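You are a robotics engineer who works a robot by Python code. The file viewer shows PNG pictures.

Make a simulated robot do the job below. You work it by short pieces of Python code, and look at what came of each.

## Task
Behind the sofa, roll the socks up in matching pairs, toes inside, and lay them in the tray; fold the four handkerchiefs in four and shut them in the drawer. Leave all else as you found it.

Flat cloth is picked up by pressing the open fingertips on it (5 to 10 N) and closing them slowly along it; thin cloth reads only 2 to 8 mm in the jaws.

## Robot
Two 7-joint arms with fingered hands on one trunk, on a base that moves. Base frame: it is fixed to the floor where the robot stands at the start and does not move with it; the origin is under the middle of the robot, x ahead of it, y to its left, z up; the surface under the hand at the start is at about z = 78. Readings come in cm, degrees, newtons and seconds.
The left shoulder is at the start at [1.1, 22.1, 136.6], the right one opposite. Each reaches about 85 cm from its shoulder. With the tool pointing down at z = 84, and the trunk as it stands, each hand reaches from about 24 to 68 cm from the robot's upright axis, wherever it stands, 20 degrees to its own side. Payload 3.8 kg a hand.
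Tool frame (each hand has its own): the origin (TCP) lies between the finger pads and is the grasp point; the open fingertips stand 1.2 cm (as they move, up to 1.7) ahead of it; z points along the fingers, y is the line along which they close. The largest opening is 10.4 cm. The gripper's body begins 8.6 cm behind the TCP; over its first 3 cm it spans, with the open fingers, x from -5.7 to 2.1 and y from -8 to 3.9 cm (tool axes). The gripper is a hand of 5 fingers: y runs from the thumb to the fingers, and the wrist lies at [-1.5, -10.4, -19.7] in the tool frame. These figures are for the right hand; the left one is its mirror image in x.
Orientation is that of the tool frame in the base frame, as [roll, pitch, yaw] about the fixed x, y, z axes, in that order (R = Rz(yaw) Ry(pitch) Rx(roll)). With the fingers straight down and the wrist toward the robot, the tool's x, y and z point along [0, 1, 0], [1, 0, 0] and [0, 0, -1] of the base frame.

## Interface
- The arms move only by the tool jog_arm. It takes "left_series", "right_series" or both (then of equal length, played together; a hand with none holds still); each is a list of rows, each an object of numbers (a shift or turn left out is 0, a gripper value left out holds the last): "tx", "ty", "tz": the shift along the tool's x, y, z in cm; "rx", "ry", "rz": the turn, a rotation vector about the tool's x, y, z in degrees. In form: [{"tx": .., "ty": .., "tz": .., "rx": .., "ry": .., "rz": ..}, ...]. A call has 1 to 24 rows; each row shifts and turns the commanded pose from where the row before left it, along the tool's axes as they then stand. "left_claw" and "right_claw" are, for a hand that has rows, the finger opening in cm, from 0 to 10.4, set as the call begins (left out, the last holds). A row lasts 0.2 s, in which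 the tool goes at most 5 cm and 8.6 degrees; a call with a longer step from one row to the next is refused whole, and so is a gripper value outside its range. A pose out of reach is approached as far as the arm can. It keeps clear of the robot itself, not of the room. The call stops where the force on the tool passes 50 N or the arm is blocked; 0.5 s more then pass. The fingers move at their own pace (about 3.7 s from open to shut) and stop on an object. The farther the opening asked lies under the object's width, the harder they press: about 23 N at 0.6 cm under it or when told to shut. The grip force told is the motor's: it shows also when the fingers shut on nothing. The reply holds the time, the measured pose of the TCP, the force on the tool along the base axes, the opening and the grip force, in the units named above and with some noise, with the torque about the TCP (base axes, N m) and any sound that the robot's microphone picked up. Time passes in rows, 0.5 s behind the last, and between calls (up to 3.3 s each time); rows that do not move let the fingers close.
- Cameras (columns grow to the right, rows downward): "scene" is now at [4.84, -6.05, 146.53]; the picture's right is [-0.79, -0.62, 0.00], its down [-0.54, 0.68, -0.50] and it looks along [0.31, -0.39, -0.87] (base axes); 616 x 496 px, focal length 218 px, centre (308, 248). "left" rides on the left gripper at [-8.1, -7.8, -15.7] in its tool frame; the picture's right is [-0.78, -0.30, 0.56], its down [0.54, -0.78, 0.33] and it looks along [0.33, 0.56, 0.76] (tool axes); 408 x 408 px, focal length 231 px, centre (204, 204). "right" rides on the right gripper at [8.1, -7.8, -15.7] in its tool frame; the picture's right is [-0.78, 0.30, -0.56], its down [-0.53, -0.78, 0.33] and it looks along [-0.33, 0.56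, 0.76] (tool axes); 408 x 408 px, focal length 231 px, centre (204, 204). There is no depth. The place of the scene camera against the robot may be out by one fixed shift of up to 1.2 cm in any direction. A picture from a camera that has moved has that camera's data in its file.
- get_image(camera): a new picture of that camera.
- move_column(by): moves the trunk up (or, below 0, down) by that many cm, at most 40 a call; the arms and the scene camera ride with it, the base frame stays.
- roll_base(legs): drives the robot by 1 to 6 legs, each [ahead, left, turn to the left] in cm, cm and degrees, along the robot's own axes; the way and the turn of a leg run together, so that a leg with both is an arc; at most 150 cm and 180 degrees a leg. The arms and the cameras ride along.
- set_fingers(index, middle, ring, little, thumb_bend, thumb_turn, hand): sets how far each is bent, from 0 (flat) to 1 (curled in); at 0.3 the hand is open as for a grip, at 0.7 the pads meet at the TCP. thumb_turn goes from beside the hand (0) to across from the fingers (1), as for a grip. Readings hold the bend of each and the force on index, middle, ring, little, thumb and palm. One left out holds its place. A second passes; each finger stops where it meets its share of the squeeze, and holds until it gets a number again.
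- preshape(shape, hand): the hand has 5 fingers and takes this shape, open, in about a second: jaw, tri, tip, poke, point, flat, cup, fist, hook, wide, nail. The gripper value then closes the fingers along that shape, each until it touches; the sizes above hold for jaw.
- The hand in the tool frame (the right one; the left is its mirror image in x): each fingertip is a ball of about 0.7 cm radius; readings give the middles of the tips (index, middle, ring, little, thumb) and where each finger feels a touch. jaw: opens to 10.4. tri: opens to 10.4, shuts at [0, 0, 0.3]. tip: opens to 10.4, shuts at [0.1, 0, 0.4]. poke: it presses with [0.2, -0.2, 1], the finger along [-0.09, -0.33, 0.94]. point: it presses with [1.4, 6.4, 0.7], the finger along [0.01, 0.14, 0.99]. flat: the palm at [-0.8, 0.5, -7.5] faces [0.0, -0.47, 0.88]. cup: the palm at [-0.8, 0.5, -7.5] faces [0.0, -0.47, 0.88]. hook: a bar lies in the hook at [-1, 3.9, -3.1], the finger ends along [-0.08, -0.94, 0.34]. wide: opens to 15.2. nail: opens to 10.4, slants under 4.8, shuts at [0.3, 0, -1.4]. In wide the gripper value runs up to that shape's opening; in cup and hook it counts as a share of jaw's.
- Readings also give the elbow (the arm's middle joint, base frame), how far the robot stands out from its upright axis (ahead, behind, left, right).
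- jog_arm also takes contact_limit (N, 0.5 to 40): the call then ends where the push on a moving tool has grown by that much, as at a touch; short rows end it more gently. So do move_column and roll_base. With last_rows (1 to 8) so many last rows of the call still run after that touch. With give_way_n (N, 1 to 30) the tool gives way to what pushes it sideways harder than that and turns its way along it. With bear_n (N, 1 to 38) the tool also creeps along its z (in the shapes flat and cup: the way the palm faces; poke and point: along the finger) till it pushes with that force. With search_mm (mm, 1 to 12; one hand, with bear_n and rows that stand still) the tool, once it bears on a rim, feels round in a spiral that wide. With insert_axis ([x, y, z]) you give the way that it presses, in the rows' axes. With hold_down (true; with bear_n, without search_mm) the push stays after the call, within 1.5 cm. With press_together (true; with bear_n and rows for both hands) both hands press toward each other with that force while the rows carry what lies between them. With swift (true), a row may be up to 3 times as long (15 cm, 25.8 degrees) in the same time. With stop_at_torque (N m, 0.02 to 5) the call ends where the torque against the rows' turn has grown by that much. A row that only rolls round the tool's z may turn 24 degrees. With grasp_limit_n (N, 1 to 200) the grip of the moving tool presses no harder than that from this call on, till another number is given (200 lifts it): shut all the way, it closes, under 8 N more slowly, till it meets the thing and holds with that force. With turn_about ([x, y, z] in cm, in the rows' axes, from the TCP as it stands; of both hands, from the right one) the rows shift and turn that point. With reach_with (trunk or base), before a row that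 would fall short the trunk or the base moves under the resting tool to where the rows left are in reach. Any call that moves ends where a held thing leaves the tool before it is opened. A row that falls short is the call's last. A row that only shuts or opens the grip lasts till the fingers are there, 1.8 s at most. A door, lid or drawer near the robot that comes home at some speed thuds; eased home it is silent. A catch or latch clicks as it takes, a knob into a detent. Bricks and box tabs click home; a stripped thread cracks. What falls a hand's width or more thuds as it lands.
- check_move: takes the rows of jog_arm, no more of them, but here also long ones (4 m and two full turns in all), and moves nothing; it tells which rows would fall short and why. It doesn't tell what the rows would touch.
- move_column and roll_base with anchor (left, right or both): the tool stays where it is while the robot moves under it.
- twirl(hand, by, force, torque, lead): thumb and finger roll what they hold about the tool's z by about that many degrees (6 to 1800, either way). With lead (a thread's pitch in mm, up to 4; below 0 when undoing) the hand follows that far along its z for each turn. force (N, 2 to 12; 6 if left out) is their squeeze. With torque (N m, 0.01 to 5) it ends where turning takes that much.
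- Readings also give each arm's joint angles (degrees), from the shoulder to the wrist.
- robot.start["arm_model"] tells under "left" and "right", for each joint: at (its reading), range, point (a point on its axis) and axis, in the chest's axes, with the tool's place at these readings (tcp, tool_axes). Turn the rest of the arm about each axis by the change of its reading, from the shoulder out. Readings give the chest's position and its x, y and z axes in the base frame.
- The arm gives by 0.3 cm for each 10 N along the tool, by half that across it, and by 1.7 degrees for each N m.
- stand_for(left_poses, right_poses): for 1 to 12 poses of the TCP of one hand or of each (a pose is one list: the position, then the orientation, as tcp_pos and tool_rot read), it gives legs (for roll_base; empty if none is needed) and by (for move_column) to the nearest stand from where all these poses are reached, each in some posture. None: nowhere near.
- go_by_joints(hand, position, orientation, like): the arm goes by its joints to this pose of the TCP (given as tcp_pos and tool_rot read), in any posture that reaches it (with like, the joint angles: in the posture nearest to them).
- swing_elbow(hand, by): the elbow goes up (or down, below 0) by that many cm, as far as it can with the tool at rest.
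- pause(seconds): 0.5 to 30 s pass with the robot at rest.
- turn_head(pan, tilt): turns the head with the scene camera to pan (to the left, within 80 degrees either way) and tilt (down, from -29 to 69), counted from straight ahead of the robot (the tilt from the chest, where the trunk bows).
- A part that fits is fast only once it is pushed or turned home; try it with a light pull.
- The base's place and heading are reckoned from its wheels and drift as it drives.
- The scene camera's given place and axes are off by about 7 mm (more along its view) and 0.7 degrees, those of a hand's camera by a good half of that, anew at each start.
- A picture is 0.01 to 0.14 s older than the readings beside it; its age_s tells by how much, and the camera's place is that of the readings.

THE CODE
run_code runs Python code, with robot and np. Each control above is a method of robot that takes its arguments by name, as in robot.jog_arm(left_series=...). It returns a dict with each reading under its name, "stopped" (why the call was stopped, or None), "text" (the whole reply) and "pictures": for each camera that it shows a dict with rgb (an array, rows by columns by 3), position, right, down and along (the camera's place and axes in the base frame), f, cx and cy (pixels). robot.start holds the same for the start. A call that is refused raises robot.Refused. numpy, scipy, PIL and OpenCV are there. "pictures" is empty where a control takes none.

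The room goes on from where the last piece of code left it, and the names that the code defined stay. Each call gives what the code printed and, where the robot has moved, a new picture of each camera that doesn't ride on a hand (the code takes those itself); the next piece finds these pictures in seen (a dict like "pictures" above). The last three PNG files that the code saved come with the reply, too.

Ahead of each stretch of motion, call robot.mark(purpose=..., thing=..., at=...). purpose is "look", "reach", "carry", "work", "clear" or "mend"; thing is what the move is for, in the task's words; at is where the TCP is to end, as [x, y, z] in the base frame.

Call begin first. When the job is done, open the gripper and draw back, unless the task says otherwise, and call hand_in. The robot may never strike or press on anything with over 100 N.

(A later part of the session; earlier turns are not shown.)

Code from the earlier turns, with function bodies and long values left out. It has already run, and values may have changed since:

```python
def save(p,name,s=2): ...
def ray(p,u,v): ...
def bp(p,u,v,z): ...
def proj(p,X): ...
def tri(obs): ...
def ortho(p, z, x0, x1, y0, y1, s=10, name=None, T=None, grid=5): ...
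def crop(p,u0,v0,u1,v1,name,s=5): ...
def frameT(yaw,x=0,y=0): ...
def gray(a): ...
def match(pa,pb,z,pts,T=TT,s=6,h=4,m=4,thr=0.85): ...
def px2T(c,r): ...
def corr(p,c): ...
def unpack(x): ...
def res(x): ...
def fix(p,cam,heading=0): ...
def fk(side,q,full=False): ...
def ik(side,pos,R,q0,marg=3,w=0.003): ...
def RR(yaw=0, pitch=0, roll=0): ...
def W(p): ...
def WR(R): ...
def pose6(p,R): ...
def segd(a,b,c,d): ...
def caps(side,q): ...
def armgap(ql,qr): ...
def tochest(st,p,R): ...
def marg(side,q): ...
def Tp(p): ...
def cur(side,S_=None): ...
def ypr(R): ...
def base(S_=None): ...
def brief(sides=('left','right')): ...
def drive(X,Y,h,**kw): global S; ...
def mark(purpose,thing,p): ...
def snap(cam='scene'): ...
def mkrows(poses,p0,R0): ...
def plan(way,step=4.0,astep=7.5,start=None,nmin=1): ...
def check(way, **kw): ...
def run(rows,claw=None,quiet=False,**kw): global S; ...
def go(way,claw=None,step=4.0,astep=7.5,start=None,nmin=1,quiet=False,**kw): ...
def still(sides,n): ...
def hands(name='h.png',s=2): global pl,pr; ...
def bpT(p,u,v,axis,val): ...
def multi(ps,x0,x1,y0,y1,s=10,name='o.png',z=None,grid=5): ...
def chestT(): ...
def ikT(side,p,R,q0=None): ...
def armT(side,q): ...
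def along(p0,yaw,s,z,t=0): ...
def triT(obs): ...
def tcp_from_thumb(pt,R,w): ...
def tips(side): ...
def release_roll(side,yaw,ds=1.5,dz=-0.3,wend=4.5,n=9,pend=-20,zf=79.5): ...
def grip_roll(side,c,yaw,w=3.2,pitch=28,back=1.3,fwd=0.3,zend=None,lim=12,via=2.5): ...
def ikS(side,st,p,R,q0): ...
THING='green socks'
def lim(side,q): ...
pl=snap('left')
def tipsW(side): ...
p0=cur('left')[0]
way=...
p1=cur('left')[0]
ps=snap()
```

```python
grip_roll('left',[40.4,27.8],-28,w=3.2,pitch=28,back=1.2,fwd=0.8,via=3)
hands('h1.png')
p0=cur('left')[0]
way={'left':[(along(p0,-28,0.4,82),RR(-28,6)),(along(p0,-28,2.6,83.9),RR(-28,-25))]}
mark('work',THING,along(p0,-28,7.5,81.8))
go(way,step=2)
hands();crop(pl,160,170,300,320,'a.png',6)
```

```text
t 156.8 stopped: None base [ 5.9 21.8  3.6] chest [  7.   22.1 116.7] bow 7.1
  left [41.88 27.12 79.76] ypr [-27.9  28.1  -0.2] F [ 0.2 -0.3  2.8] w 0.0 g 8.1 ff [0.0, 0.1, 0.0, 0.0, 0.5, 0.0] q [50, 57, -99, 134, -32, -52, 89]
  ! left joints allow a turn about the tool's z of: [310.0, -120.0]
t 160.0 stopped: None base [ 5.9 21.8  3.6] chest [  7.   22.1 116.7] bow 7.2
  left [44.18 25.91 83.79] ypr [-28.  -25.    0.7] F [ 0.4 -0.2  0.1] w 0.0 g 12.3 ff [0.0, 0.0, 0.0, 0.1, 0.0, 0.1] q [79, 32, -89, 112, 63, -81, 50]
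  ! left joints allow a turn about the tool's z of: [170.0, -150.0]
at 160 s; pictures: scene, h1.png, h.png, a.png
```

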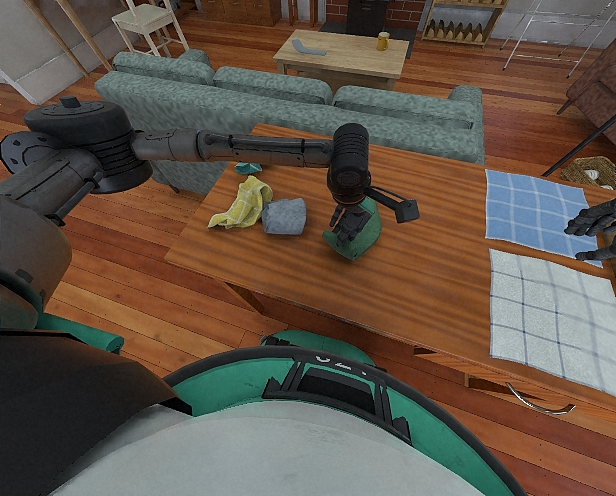

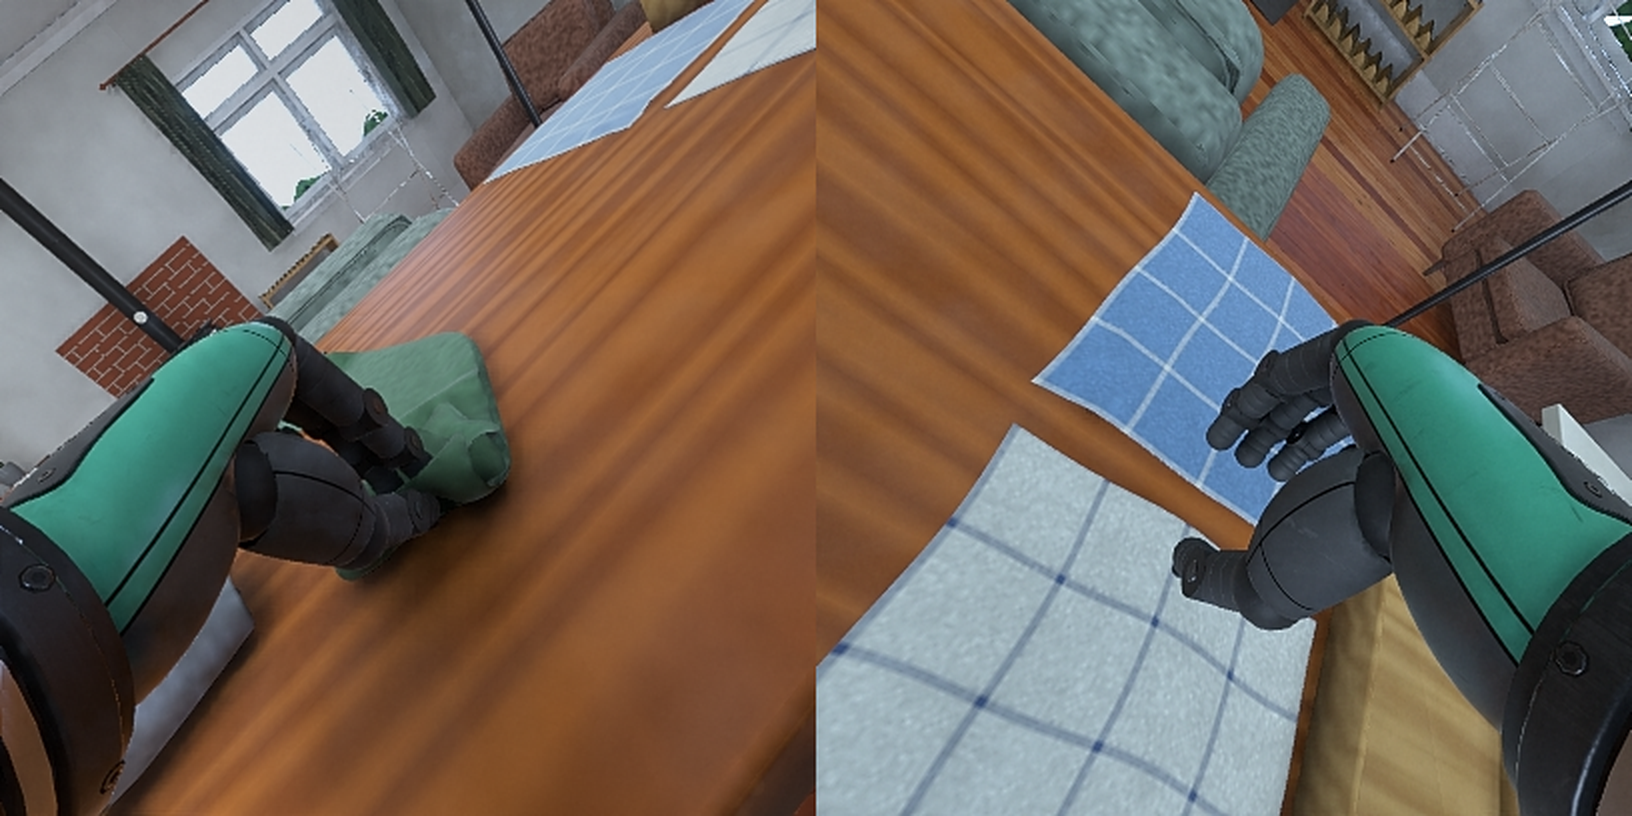

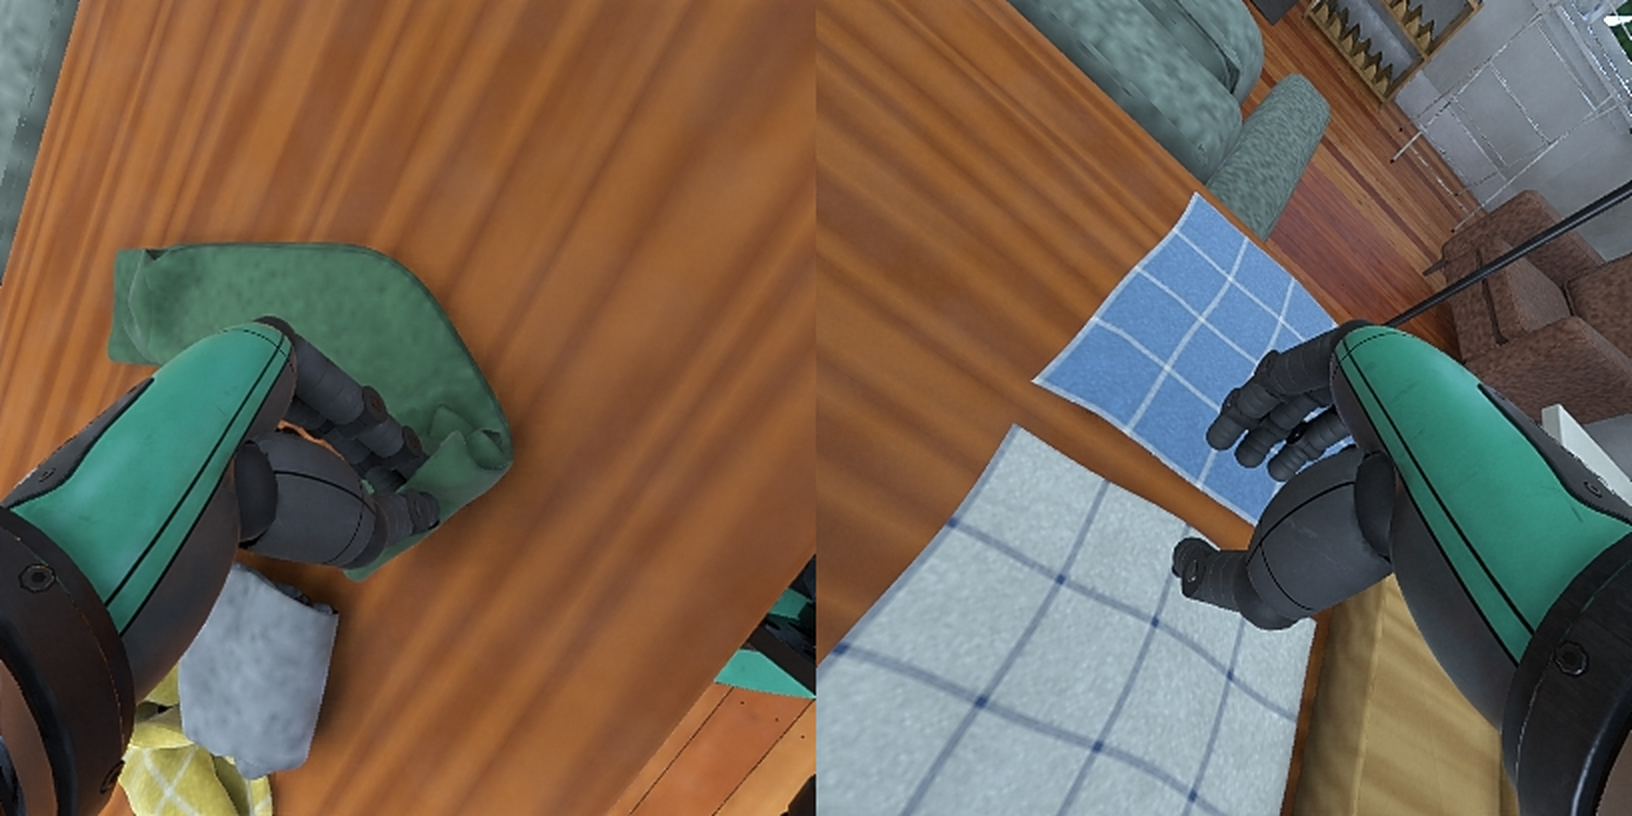

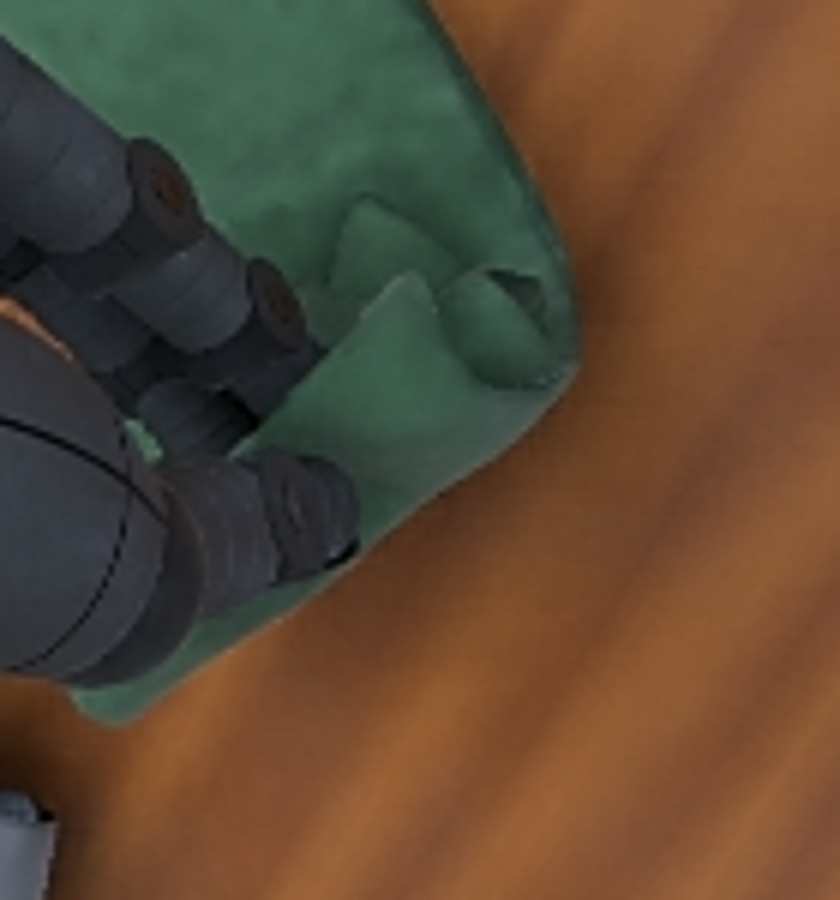

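```python
way={'left':[(along(p0,-28,3.6,84.5),RR(-27,-50)),(along(p0,-28,6.0,83.6),RR(-26,-58)),(along(p0,-28,8.2,82.0),RR(-25,-56))]}
check(way)
go(way,step=1.8)
hands();crop(pl,160,170,300,320,'a.png',6)
```

```text
check: every row is in reach
left fingertips at the last pose, as now bent (base frame): [[53.5, 5.1, 81.3], [54.6, 6.2, 81.3], [55.9, 7.4, 81.9], [57.8, 7.7, 82.5], [53.4, 6.1, 82.7]]
t 161.9 stopped: None base [ 5.9 21.8  3.6] chest [  7.   22.  116.7] bow 7.2
  left [49.08 23.31 81.97] ypr [-25.2 -56.2  -0.4] F [ 0.4 -0.3  0.6] w 0.0 g 12.5 ff [0.0, 0.0, 0.0, 0.1, 0.1, 0.0] q [80, 2, -89, 58, 84, -98, 28]
  ! left joints allow a turn about the tool's z of: [50.0, -60.0]
at 162 s; pictures: scene, h.png, a.png
```

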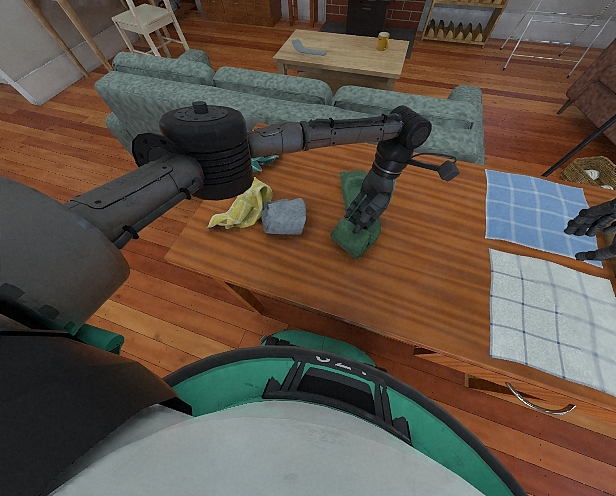

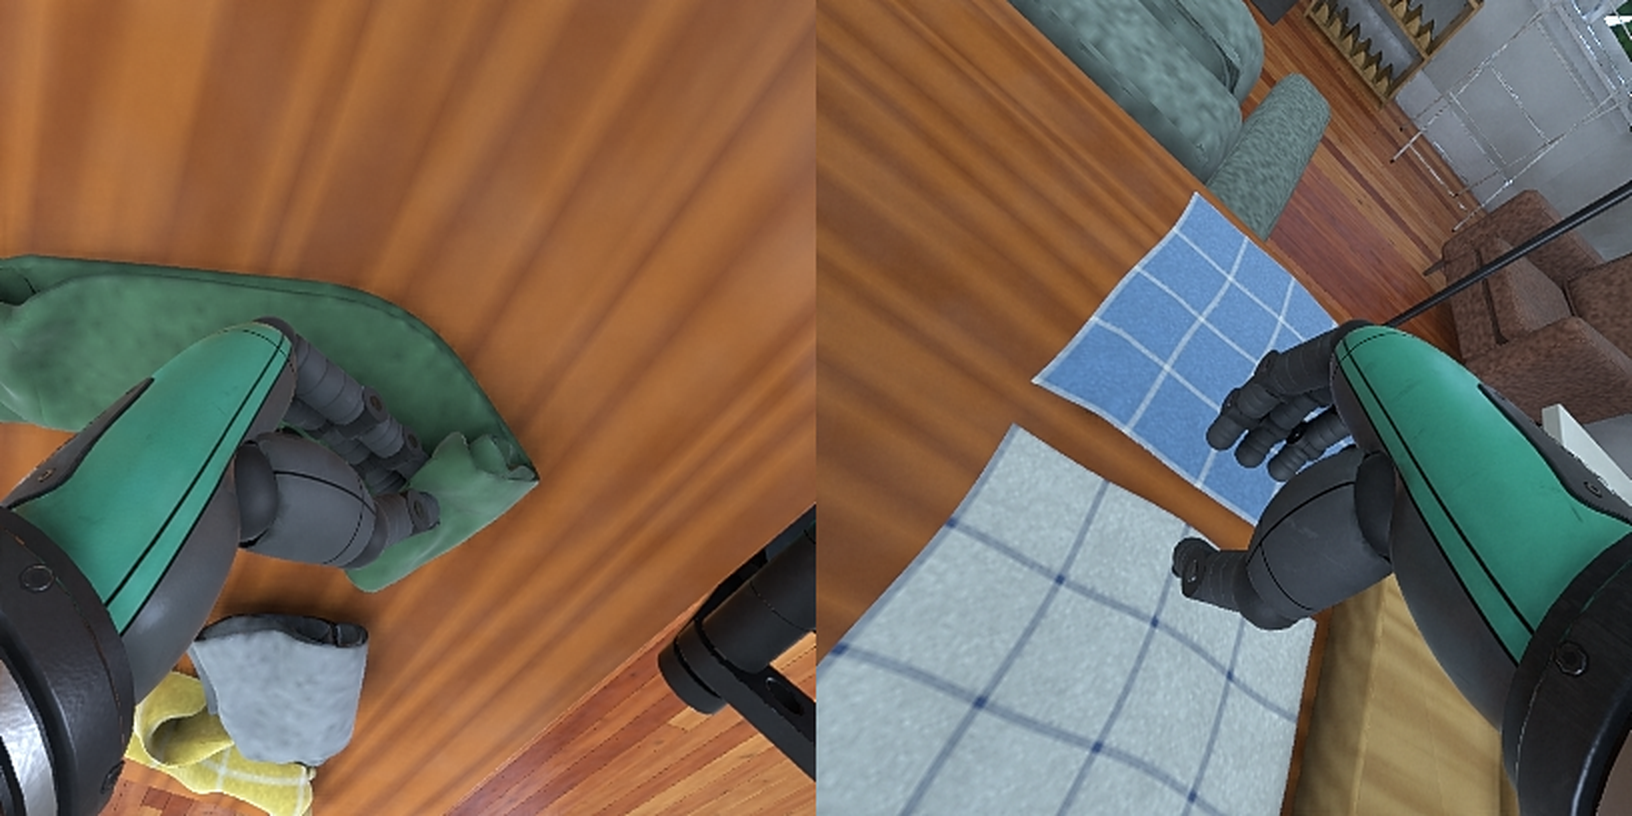

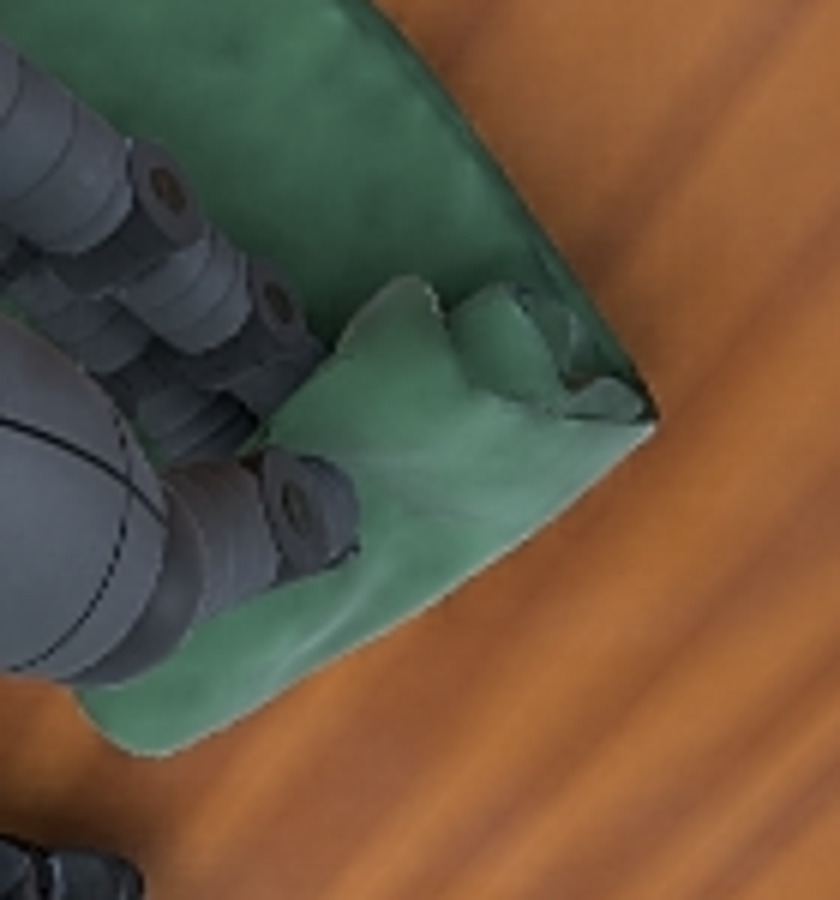

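```python
p1=cur('left')[0]
mark('clear',THING,along(p1,-25,-3,85.5))
release_roll('left',-25,ds=1.0,dz=-0.1,wend=2.8,n=7,pend=-26,zf=80.5)
hands('h0.png')
go({'left':[(along(p1,-25,2.2,85),RR(-25,-14)),(along(p1,-25,-3,86),RR(-24,10))]},step=2.5,claw={'left':3.6})
hands();crop(pl,170,190,320,340,'a.png',6);ps=snap();multi([pl,ps],36,72,12,38,s=22,z=79.4)
```

```text
t 163.9 stopped: None base [ 5.9 21.8  3.6] chest [  7.   22.  116.7] bow 7.2
  left [51.04 22.42 81.92] ypr [-25.  -25.7  -0.3] F [ 0.2 -0.   0.3] w 3.01 g 0.0 ff [0.0, 0.0, 0.0, 0.0, 0.0, 0.0] q [80, 20, -90, 92, 66, -76, 45]
  ! left joints allow a turn about the tool's z of: [100.0, -100.0]
t 165.6 stopped: None base [ 5.9 21.8  3.6] chest [  7.   22.1 116.6] bow 7.2
  left [46.37 24.56 86.  ] ypr [-24.   10.    0.1] F [0.1 0.3 0. ] w 3.76 g 0.1 ff [0.1, 0.0, 0.0, 0.0, 0.0, 0.0] q [75, 44, -95, 132, 20, -67, 73]
  ! left joints allow a turn about the tool's z of: [50.0, -100.0]
at 166 s; pictures: scene, h.png, a.png, o.png
```

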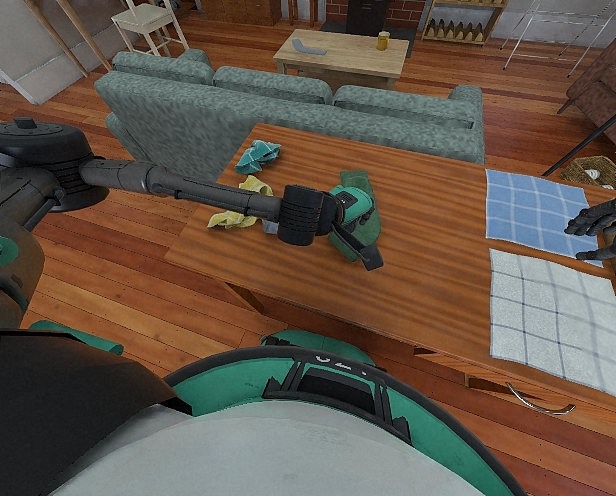

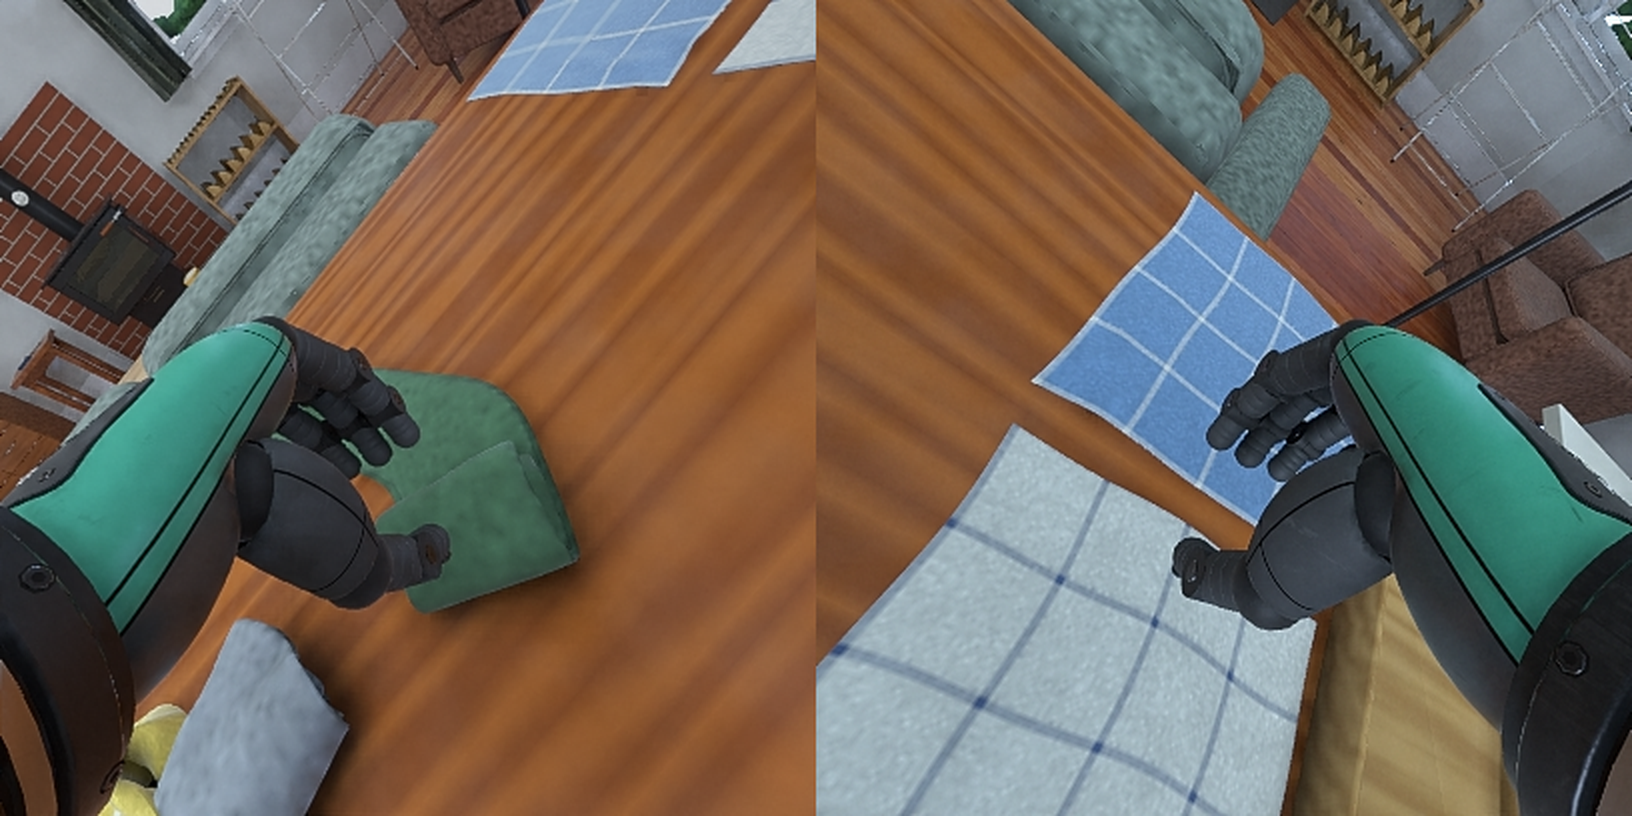

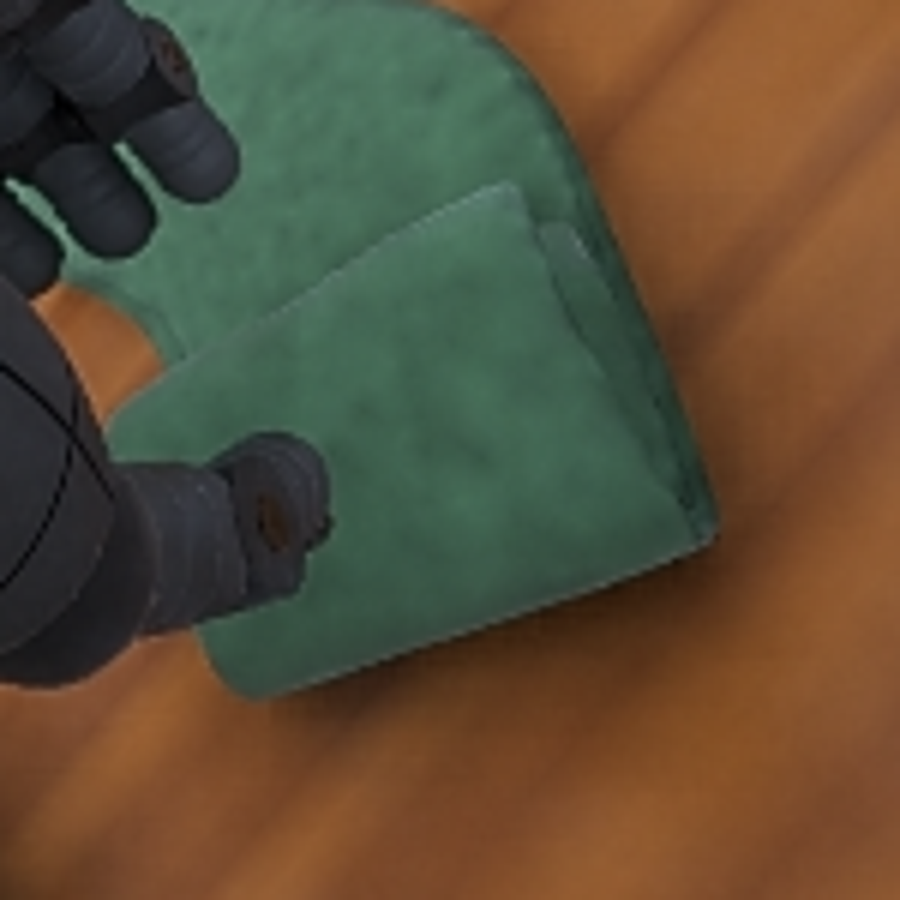

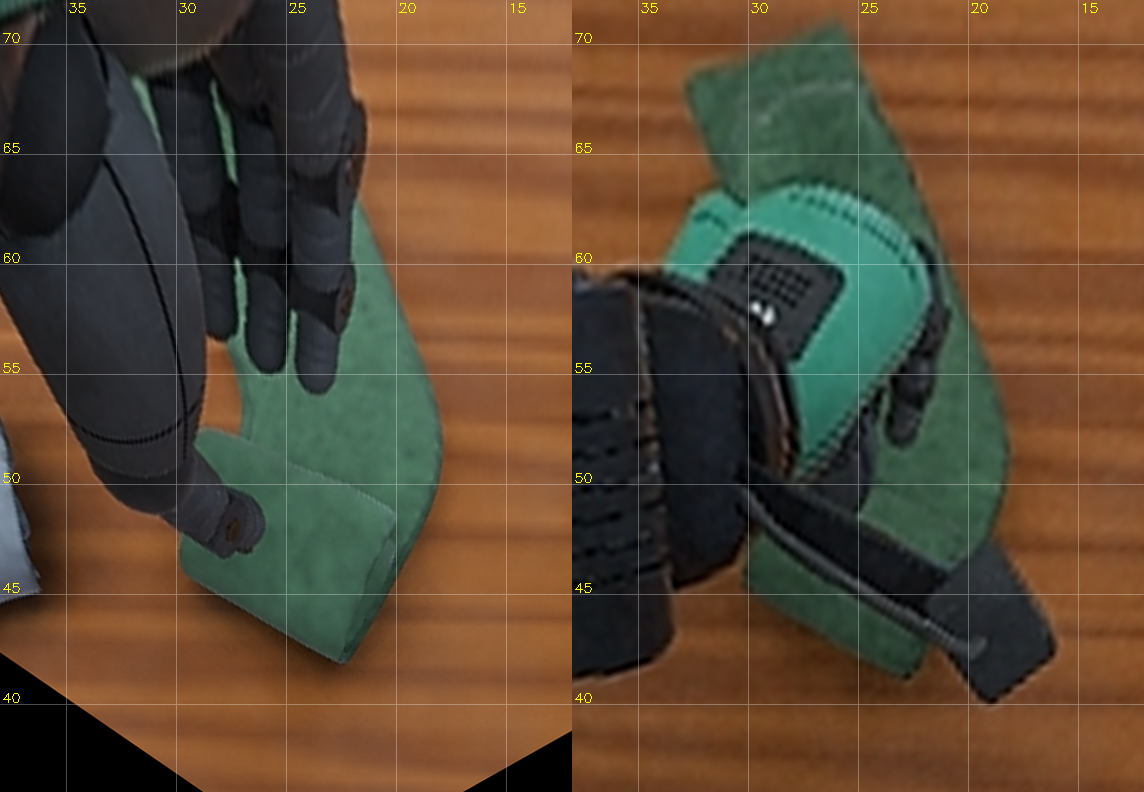

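```python
grip_roll('left',[43.6,25.6],-27,w=3.6,pitch=28,back=1.2,fwd=1.3,via=3)
hands('h1.png')
way={'left':[([45.6,24.4,82.3],RR(-22,6)),([48.6,23.0,84.6],RR(-8,-22)),([53,22.8,84.4],RR(8,-42)),([56,23.6,82.3],RR(16,-46))]}
check(way)
mark('work',THING,way['left'][-1][0])
go(way,step=2)
hands();ps=snap();multi([pl,ps],36,72,12,38,s=22,z=78.4)
```

```text
t 168.7 stopped: None base [ 5.9 21.8  3.6] chest [  7.   22.1 116.7] bow 7.2
  left [45.49 24.62 79.76] ypr [-26.8  28.2   0.2] F [-0.2 -0.1  4.3] w 0.0 g 0.1 ff [0.1, 0.0, 0.1, 0.0, 0.0, 0.1] q [59, 48, -103, 128, -26, -56, 90]
  ! left joints allow a turn about the tool's z of: [320.0, -120.0]
check: every row is in reach
left fingertips at the last pose, as now bent (base frame): [[60.8, 2.9, 81.2], [60.9, 4.6, 81.2], [60.9, 6.2, 81.9], [61.9, 7.6, 82.8], [59.7, 3.5, 82.5]]
t 172.7 stopped: None base [ 5.9 21.8  3.6] chest [  7.   22.1 116.7] bow 7.2
  left [55.98 23.66 82.12] ypr [ 16.1 -46.1   0.1] F [ 0.1 -0.5  0.3] w 0.0 g 11.4 ff [0.0, 0.0, 0.0, 0.0, 0.1, 0.0] q [77, 9, -79, 59, 77, -90, 60]
  ! left joints allow a turn about the tool's z of: [80.0, -40.0]
at 173 s; pictures: scene, h1.png, h.png, o.png
```

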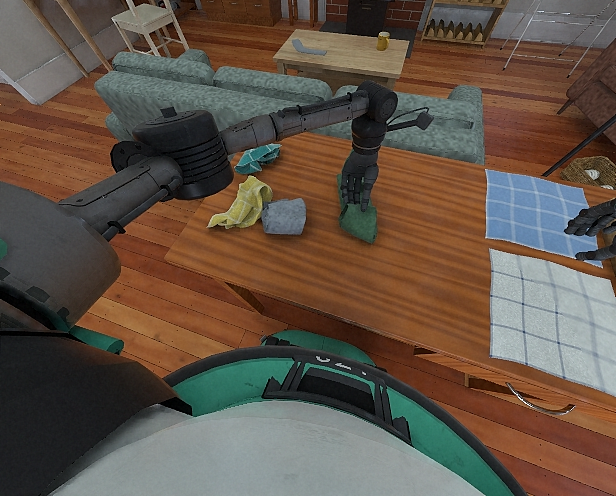

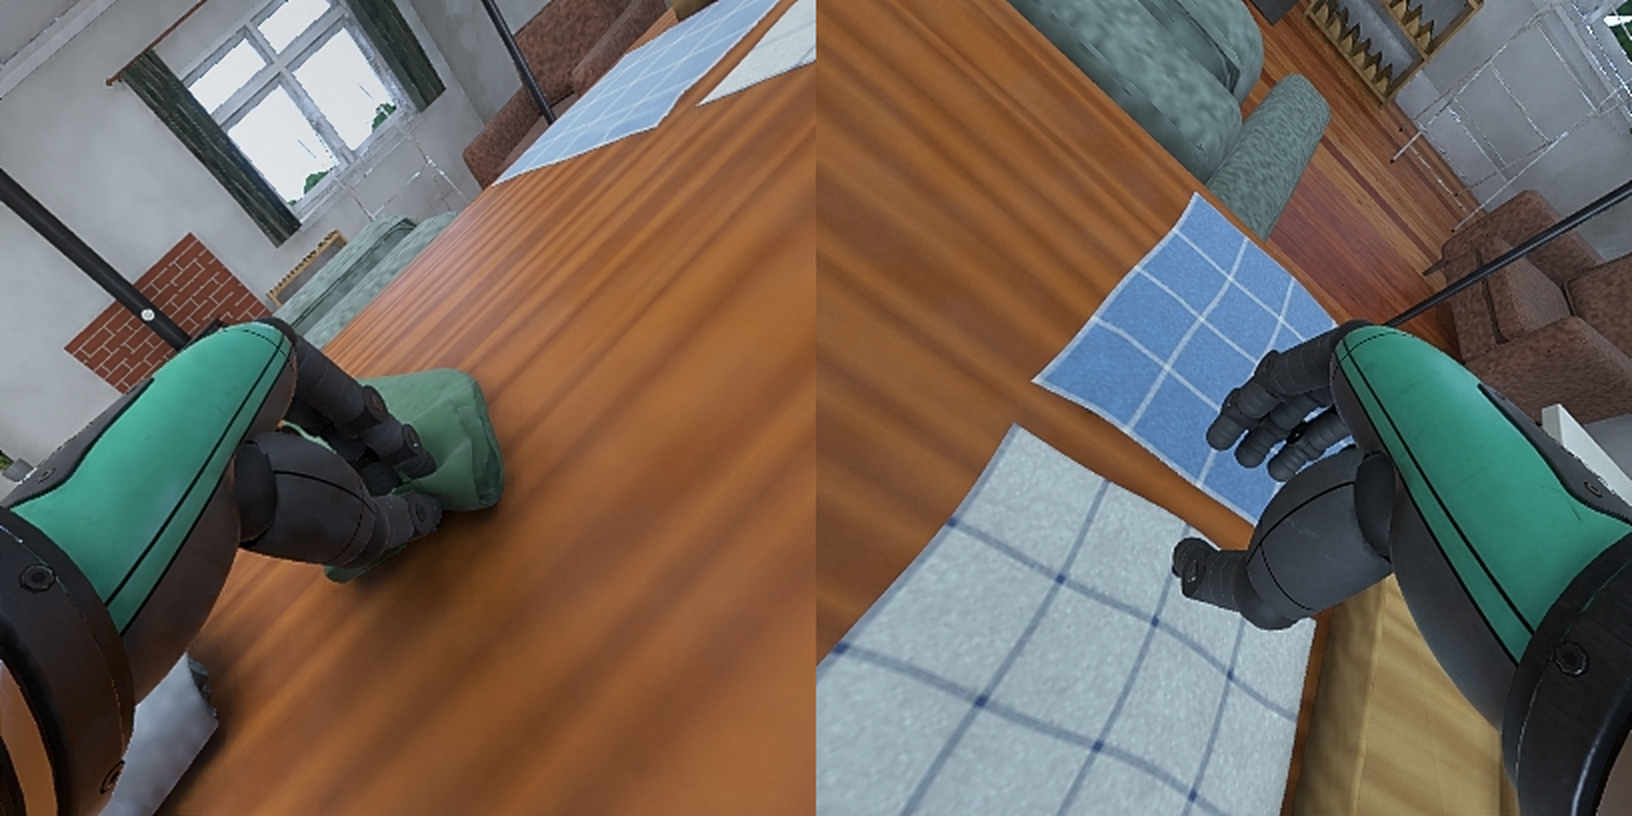

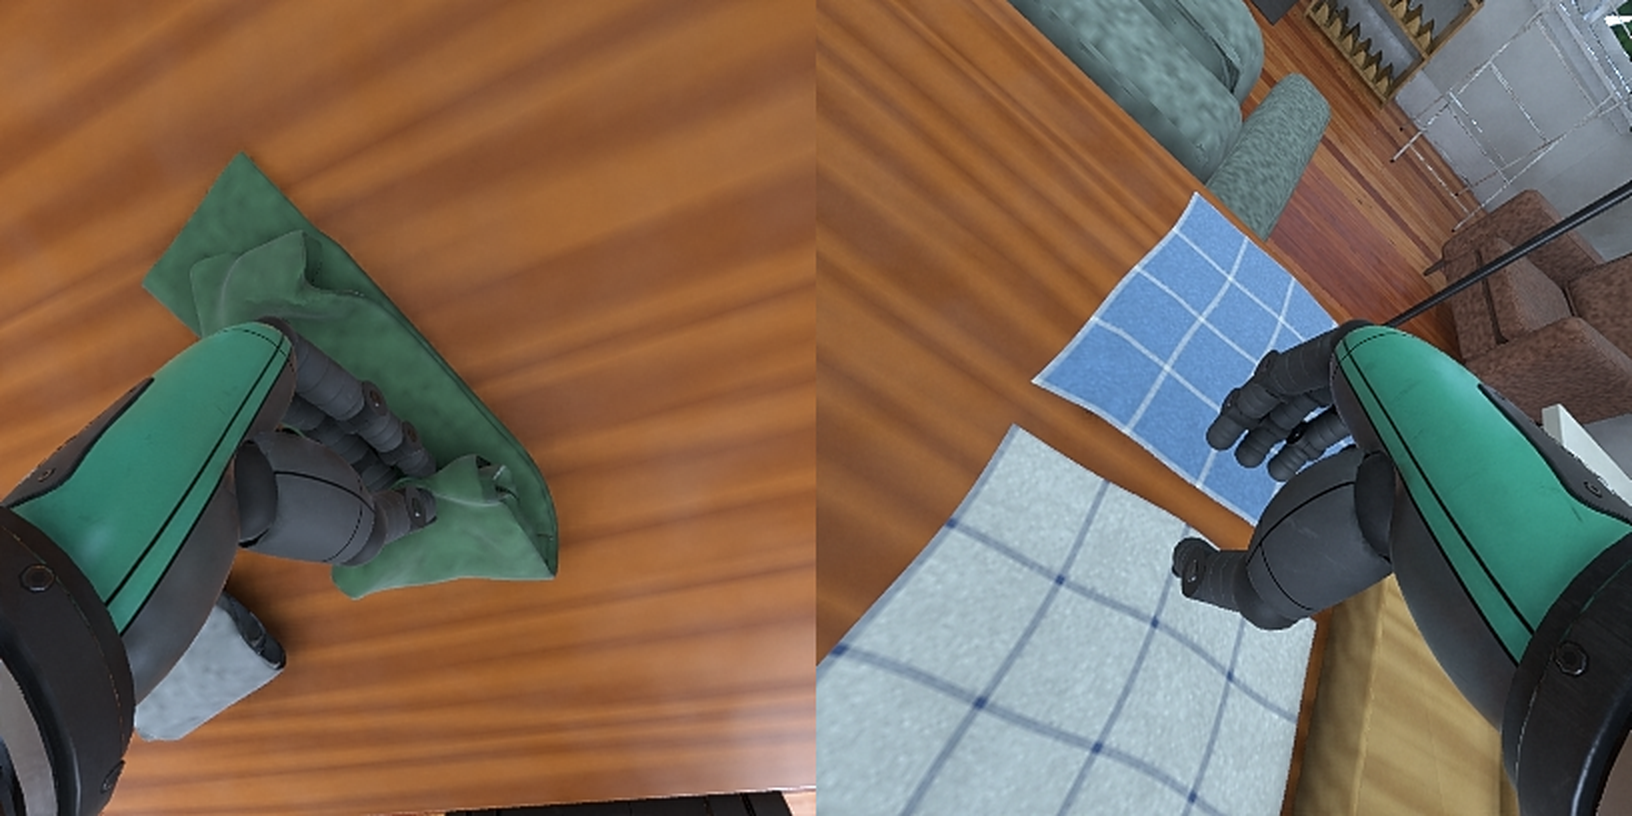

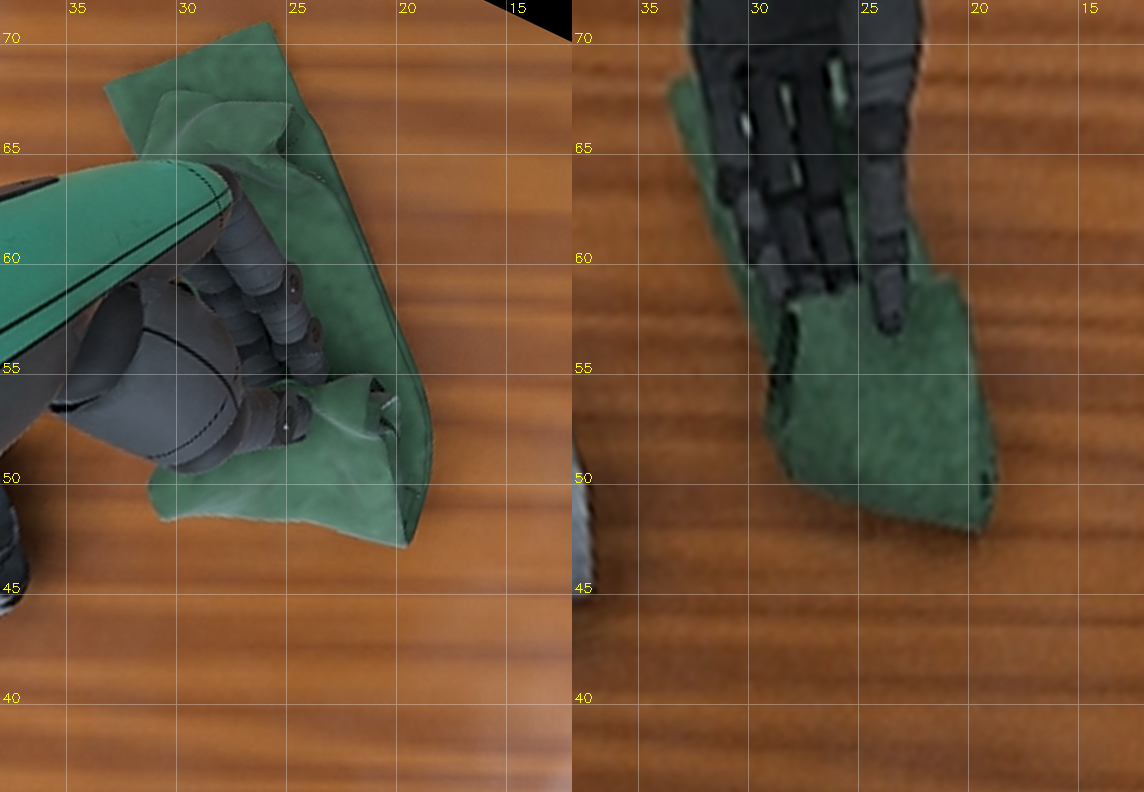

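```python
p1=cur('left')[0]
mark('clear',THING,along(p1,12,-4,86.5))
release_roll('left',16,ds=0.5,dz=0.2,wend=2.8,n=6,pend=-24,zf=80.9)
go({'left':[(along(p1,16,1.5,85.6),RR(14,-12)),(along(p1,12,-4,86.5),RR(6,10))]},step=2.5,claw={'left':4.2})
hands();crop(pl,170,190,320,340,'a.png',6);ps=snap();multi([pl,ps],40,74,12,38,s=22,z=79.6)
```

```text
t 174.1 stopped: None base [ 5.9 21.8  3.6] chest [  7.   22.1 116.6] bow 7.2
  left [57.65 24.09 82.13] ypr [ 16.  -24.2   0.1] F [ 0.1 -0.1  0.2] w 2.9 g 0.0 ff [0.1, 0.0, 0.0, 0.0, 0.1, 0.0] q [80, 17, -86, 80, 61, -83, 76]
  ! left joints allow a turn about the tool's z of: [110.0, -60.0]
t 175.6 stopped: None base [ 5.9 21.8  3.6] chest [  7.   22.1 116.7] bow 7.2
  left [51.97 22.85 86.42] ypr [ 6.1 10.3 -0. ] F [ 0.1  0.5 -0.2] w 4.12 g 0.0 ff [0.0, 0.0, 0.0, 0.1, 0.0, 0.0] q [83, 24, -99, 116, 25, -90, 100]
  ! left joints allow a turn about the tool's z of: [80.0, -80.0]
at 176 s; pictures: scene, h.png, a.png, o.png
```

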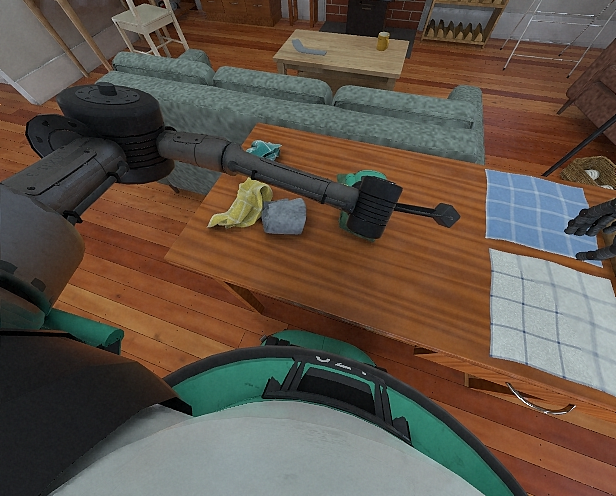

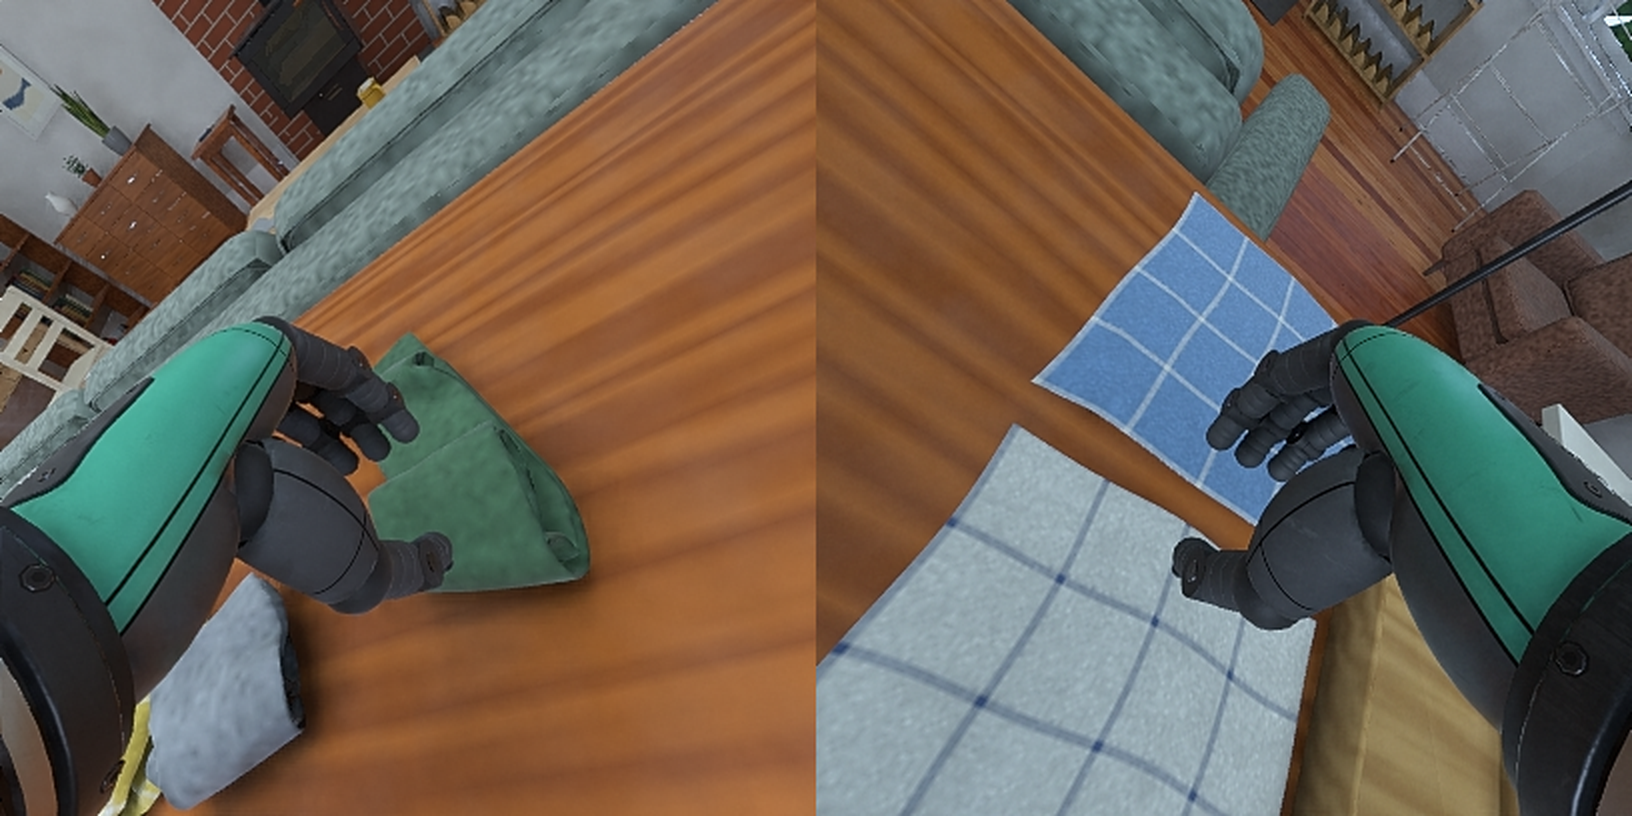

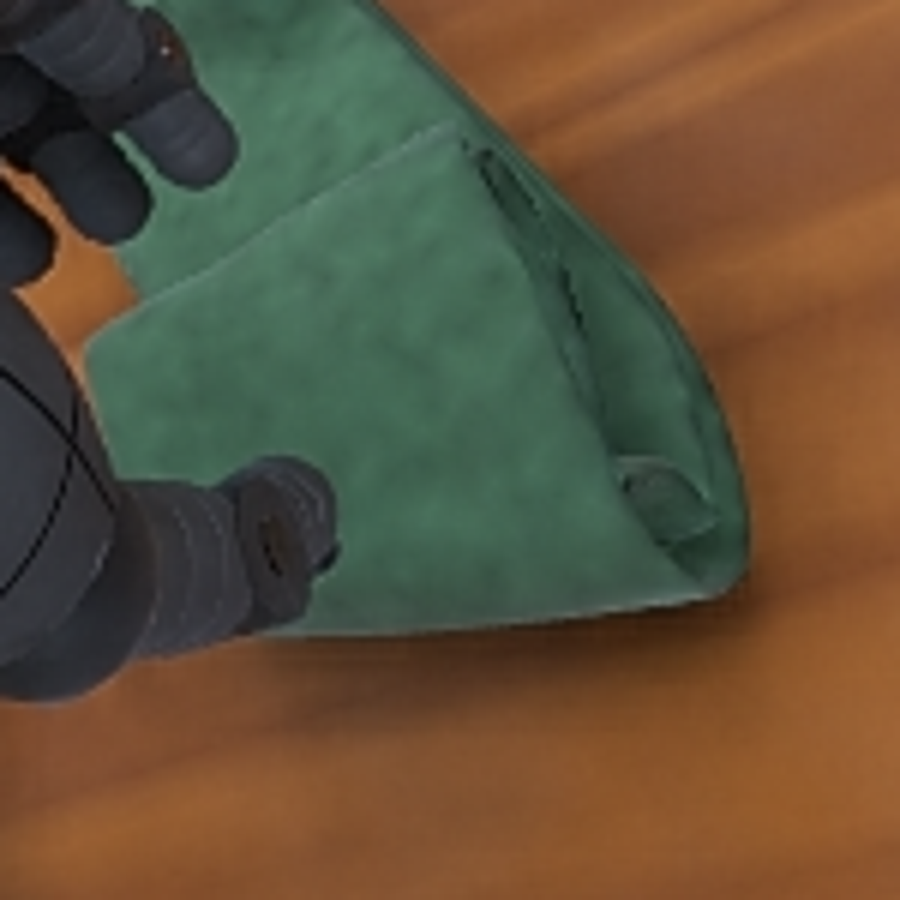

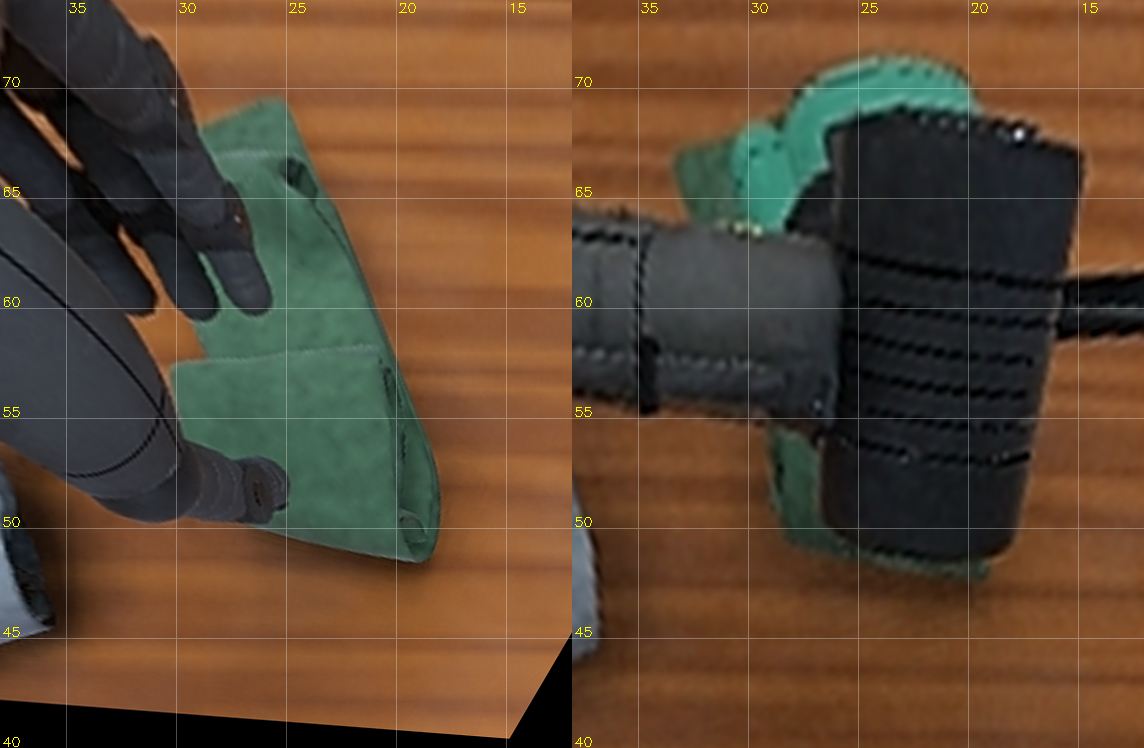

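```python
grip_roll('left',[49.0,23.7],-5,w=4.4,pitch=27,back=1.3,fwd=1.7,via=3)
hands('h1.png')
way={'left':[([51.8,23.6,82.6],RR(-2,6)),([55,24.0,85.0],RR(8,-20)),([59.5,25.3,85],RR(18,-36)),([62.6,26.8,82.9],RR(24,-40))]}
check(way)
mark('work',THING,way['left'][-1][0])
go(way,step=2)
hands();ps=snap();multi([pl,ps],44,76,14,40,s=22,z=78.4)
```

```text
t 178.9 stopped: None base [ 5.9 21.8  3.6] chest [  6.9  22.1 116.6] bow 7.2
  left [51.49 23.44 79.98] ypr [-5.3 27.6 -0. ] F [-0.1  0.1  9.4] w 0.0 g 12.4 ff [0.0, 0.0, 0.0, 0.0, 0.0, 0.1] q [78, 27, -116, 116, -9, -82, 110]
  ! left joints allow a turn about the tool's z of: [360.0, -80.0]
check: every row is in reach
left fingertips at the last pose, as now bent (base frame): [[68.2, 3.8, 81.6], [68.2, 5.4, 81.6], [67.8, 7.1, 82.2], [68.6, 8.6, 83.1], [67.0, 4.2, 82.8]]
t 182.3 stopped: None base [ 5.9 21.8  3.6] chest [  7.1  22.1 116.6] bow 7.2
  left [62.62 26.93 82.33] ypr [ 24.5 -40.3   0.5] F [-0.3 -0.6  0.3] w 0.0 g 12.4 ff [0.0, 0.0, 0.0, 0.0, 0.0, 0.0] q [83, 6, -85, 43, 81, -84, 58]
  ! left joints allow a turn about the tool's z of: [70.0, -20.0]
at 182 s; pictures: scene, h1.png, h.png, o.png
```

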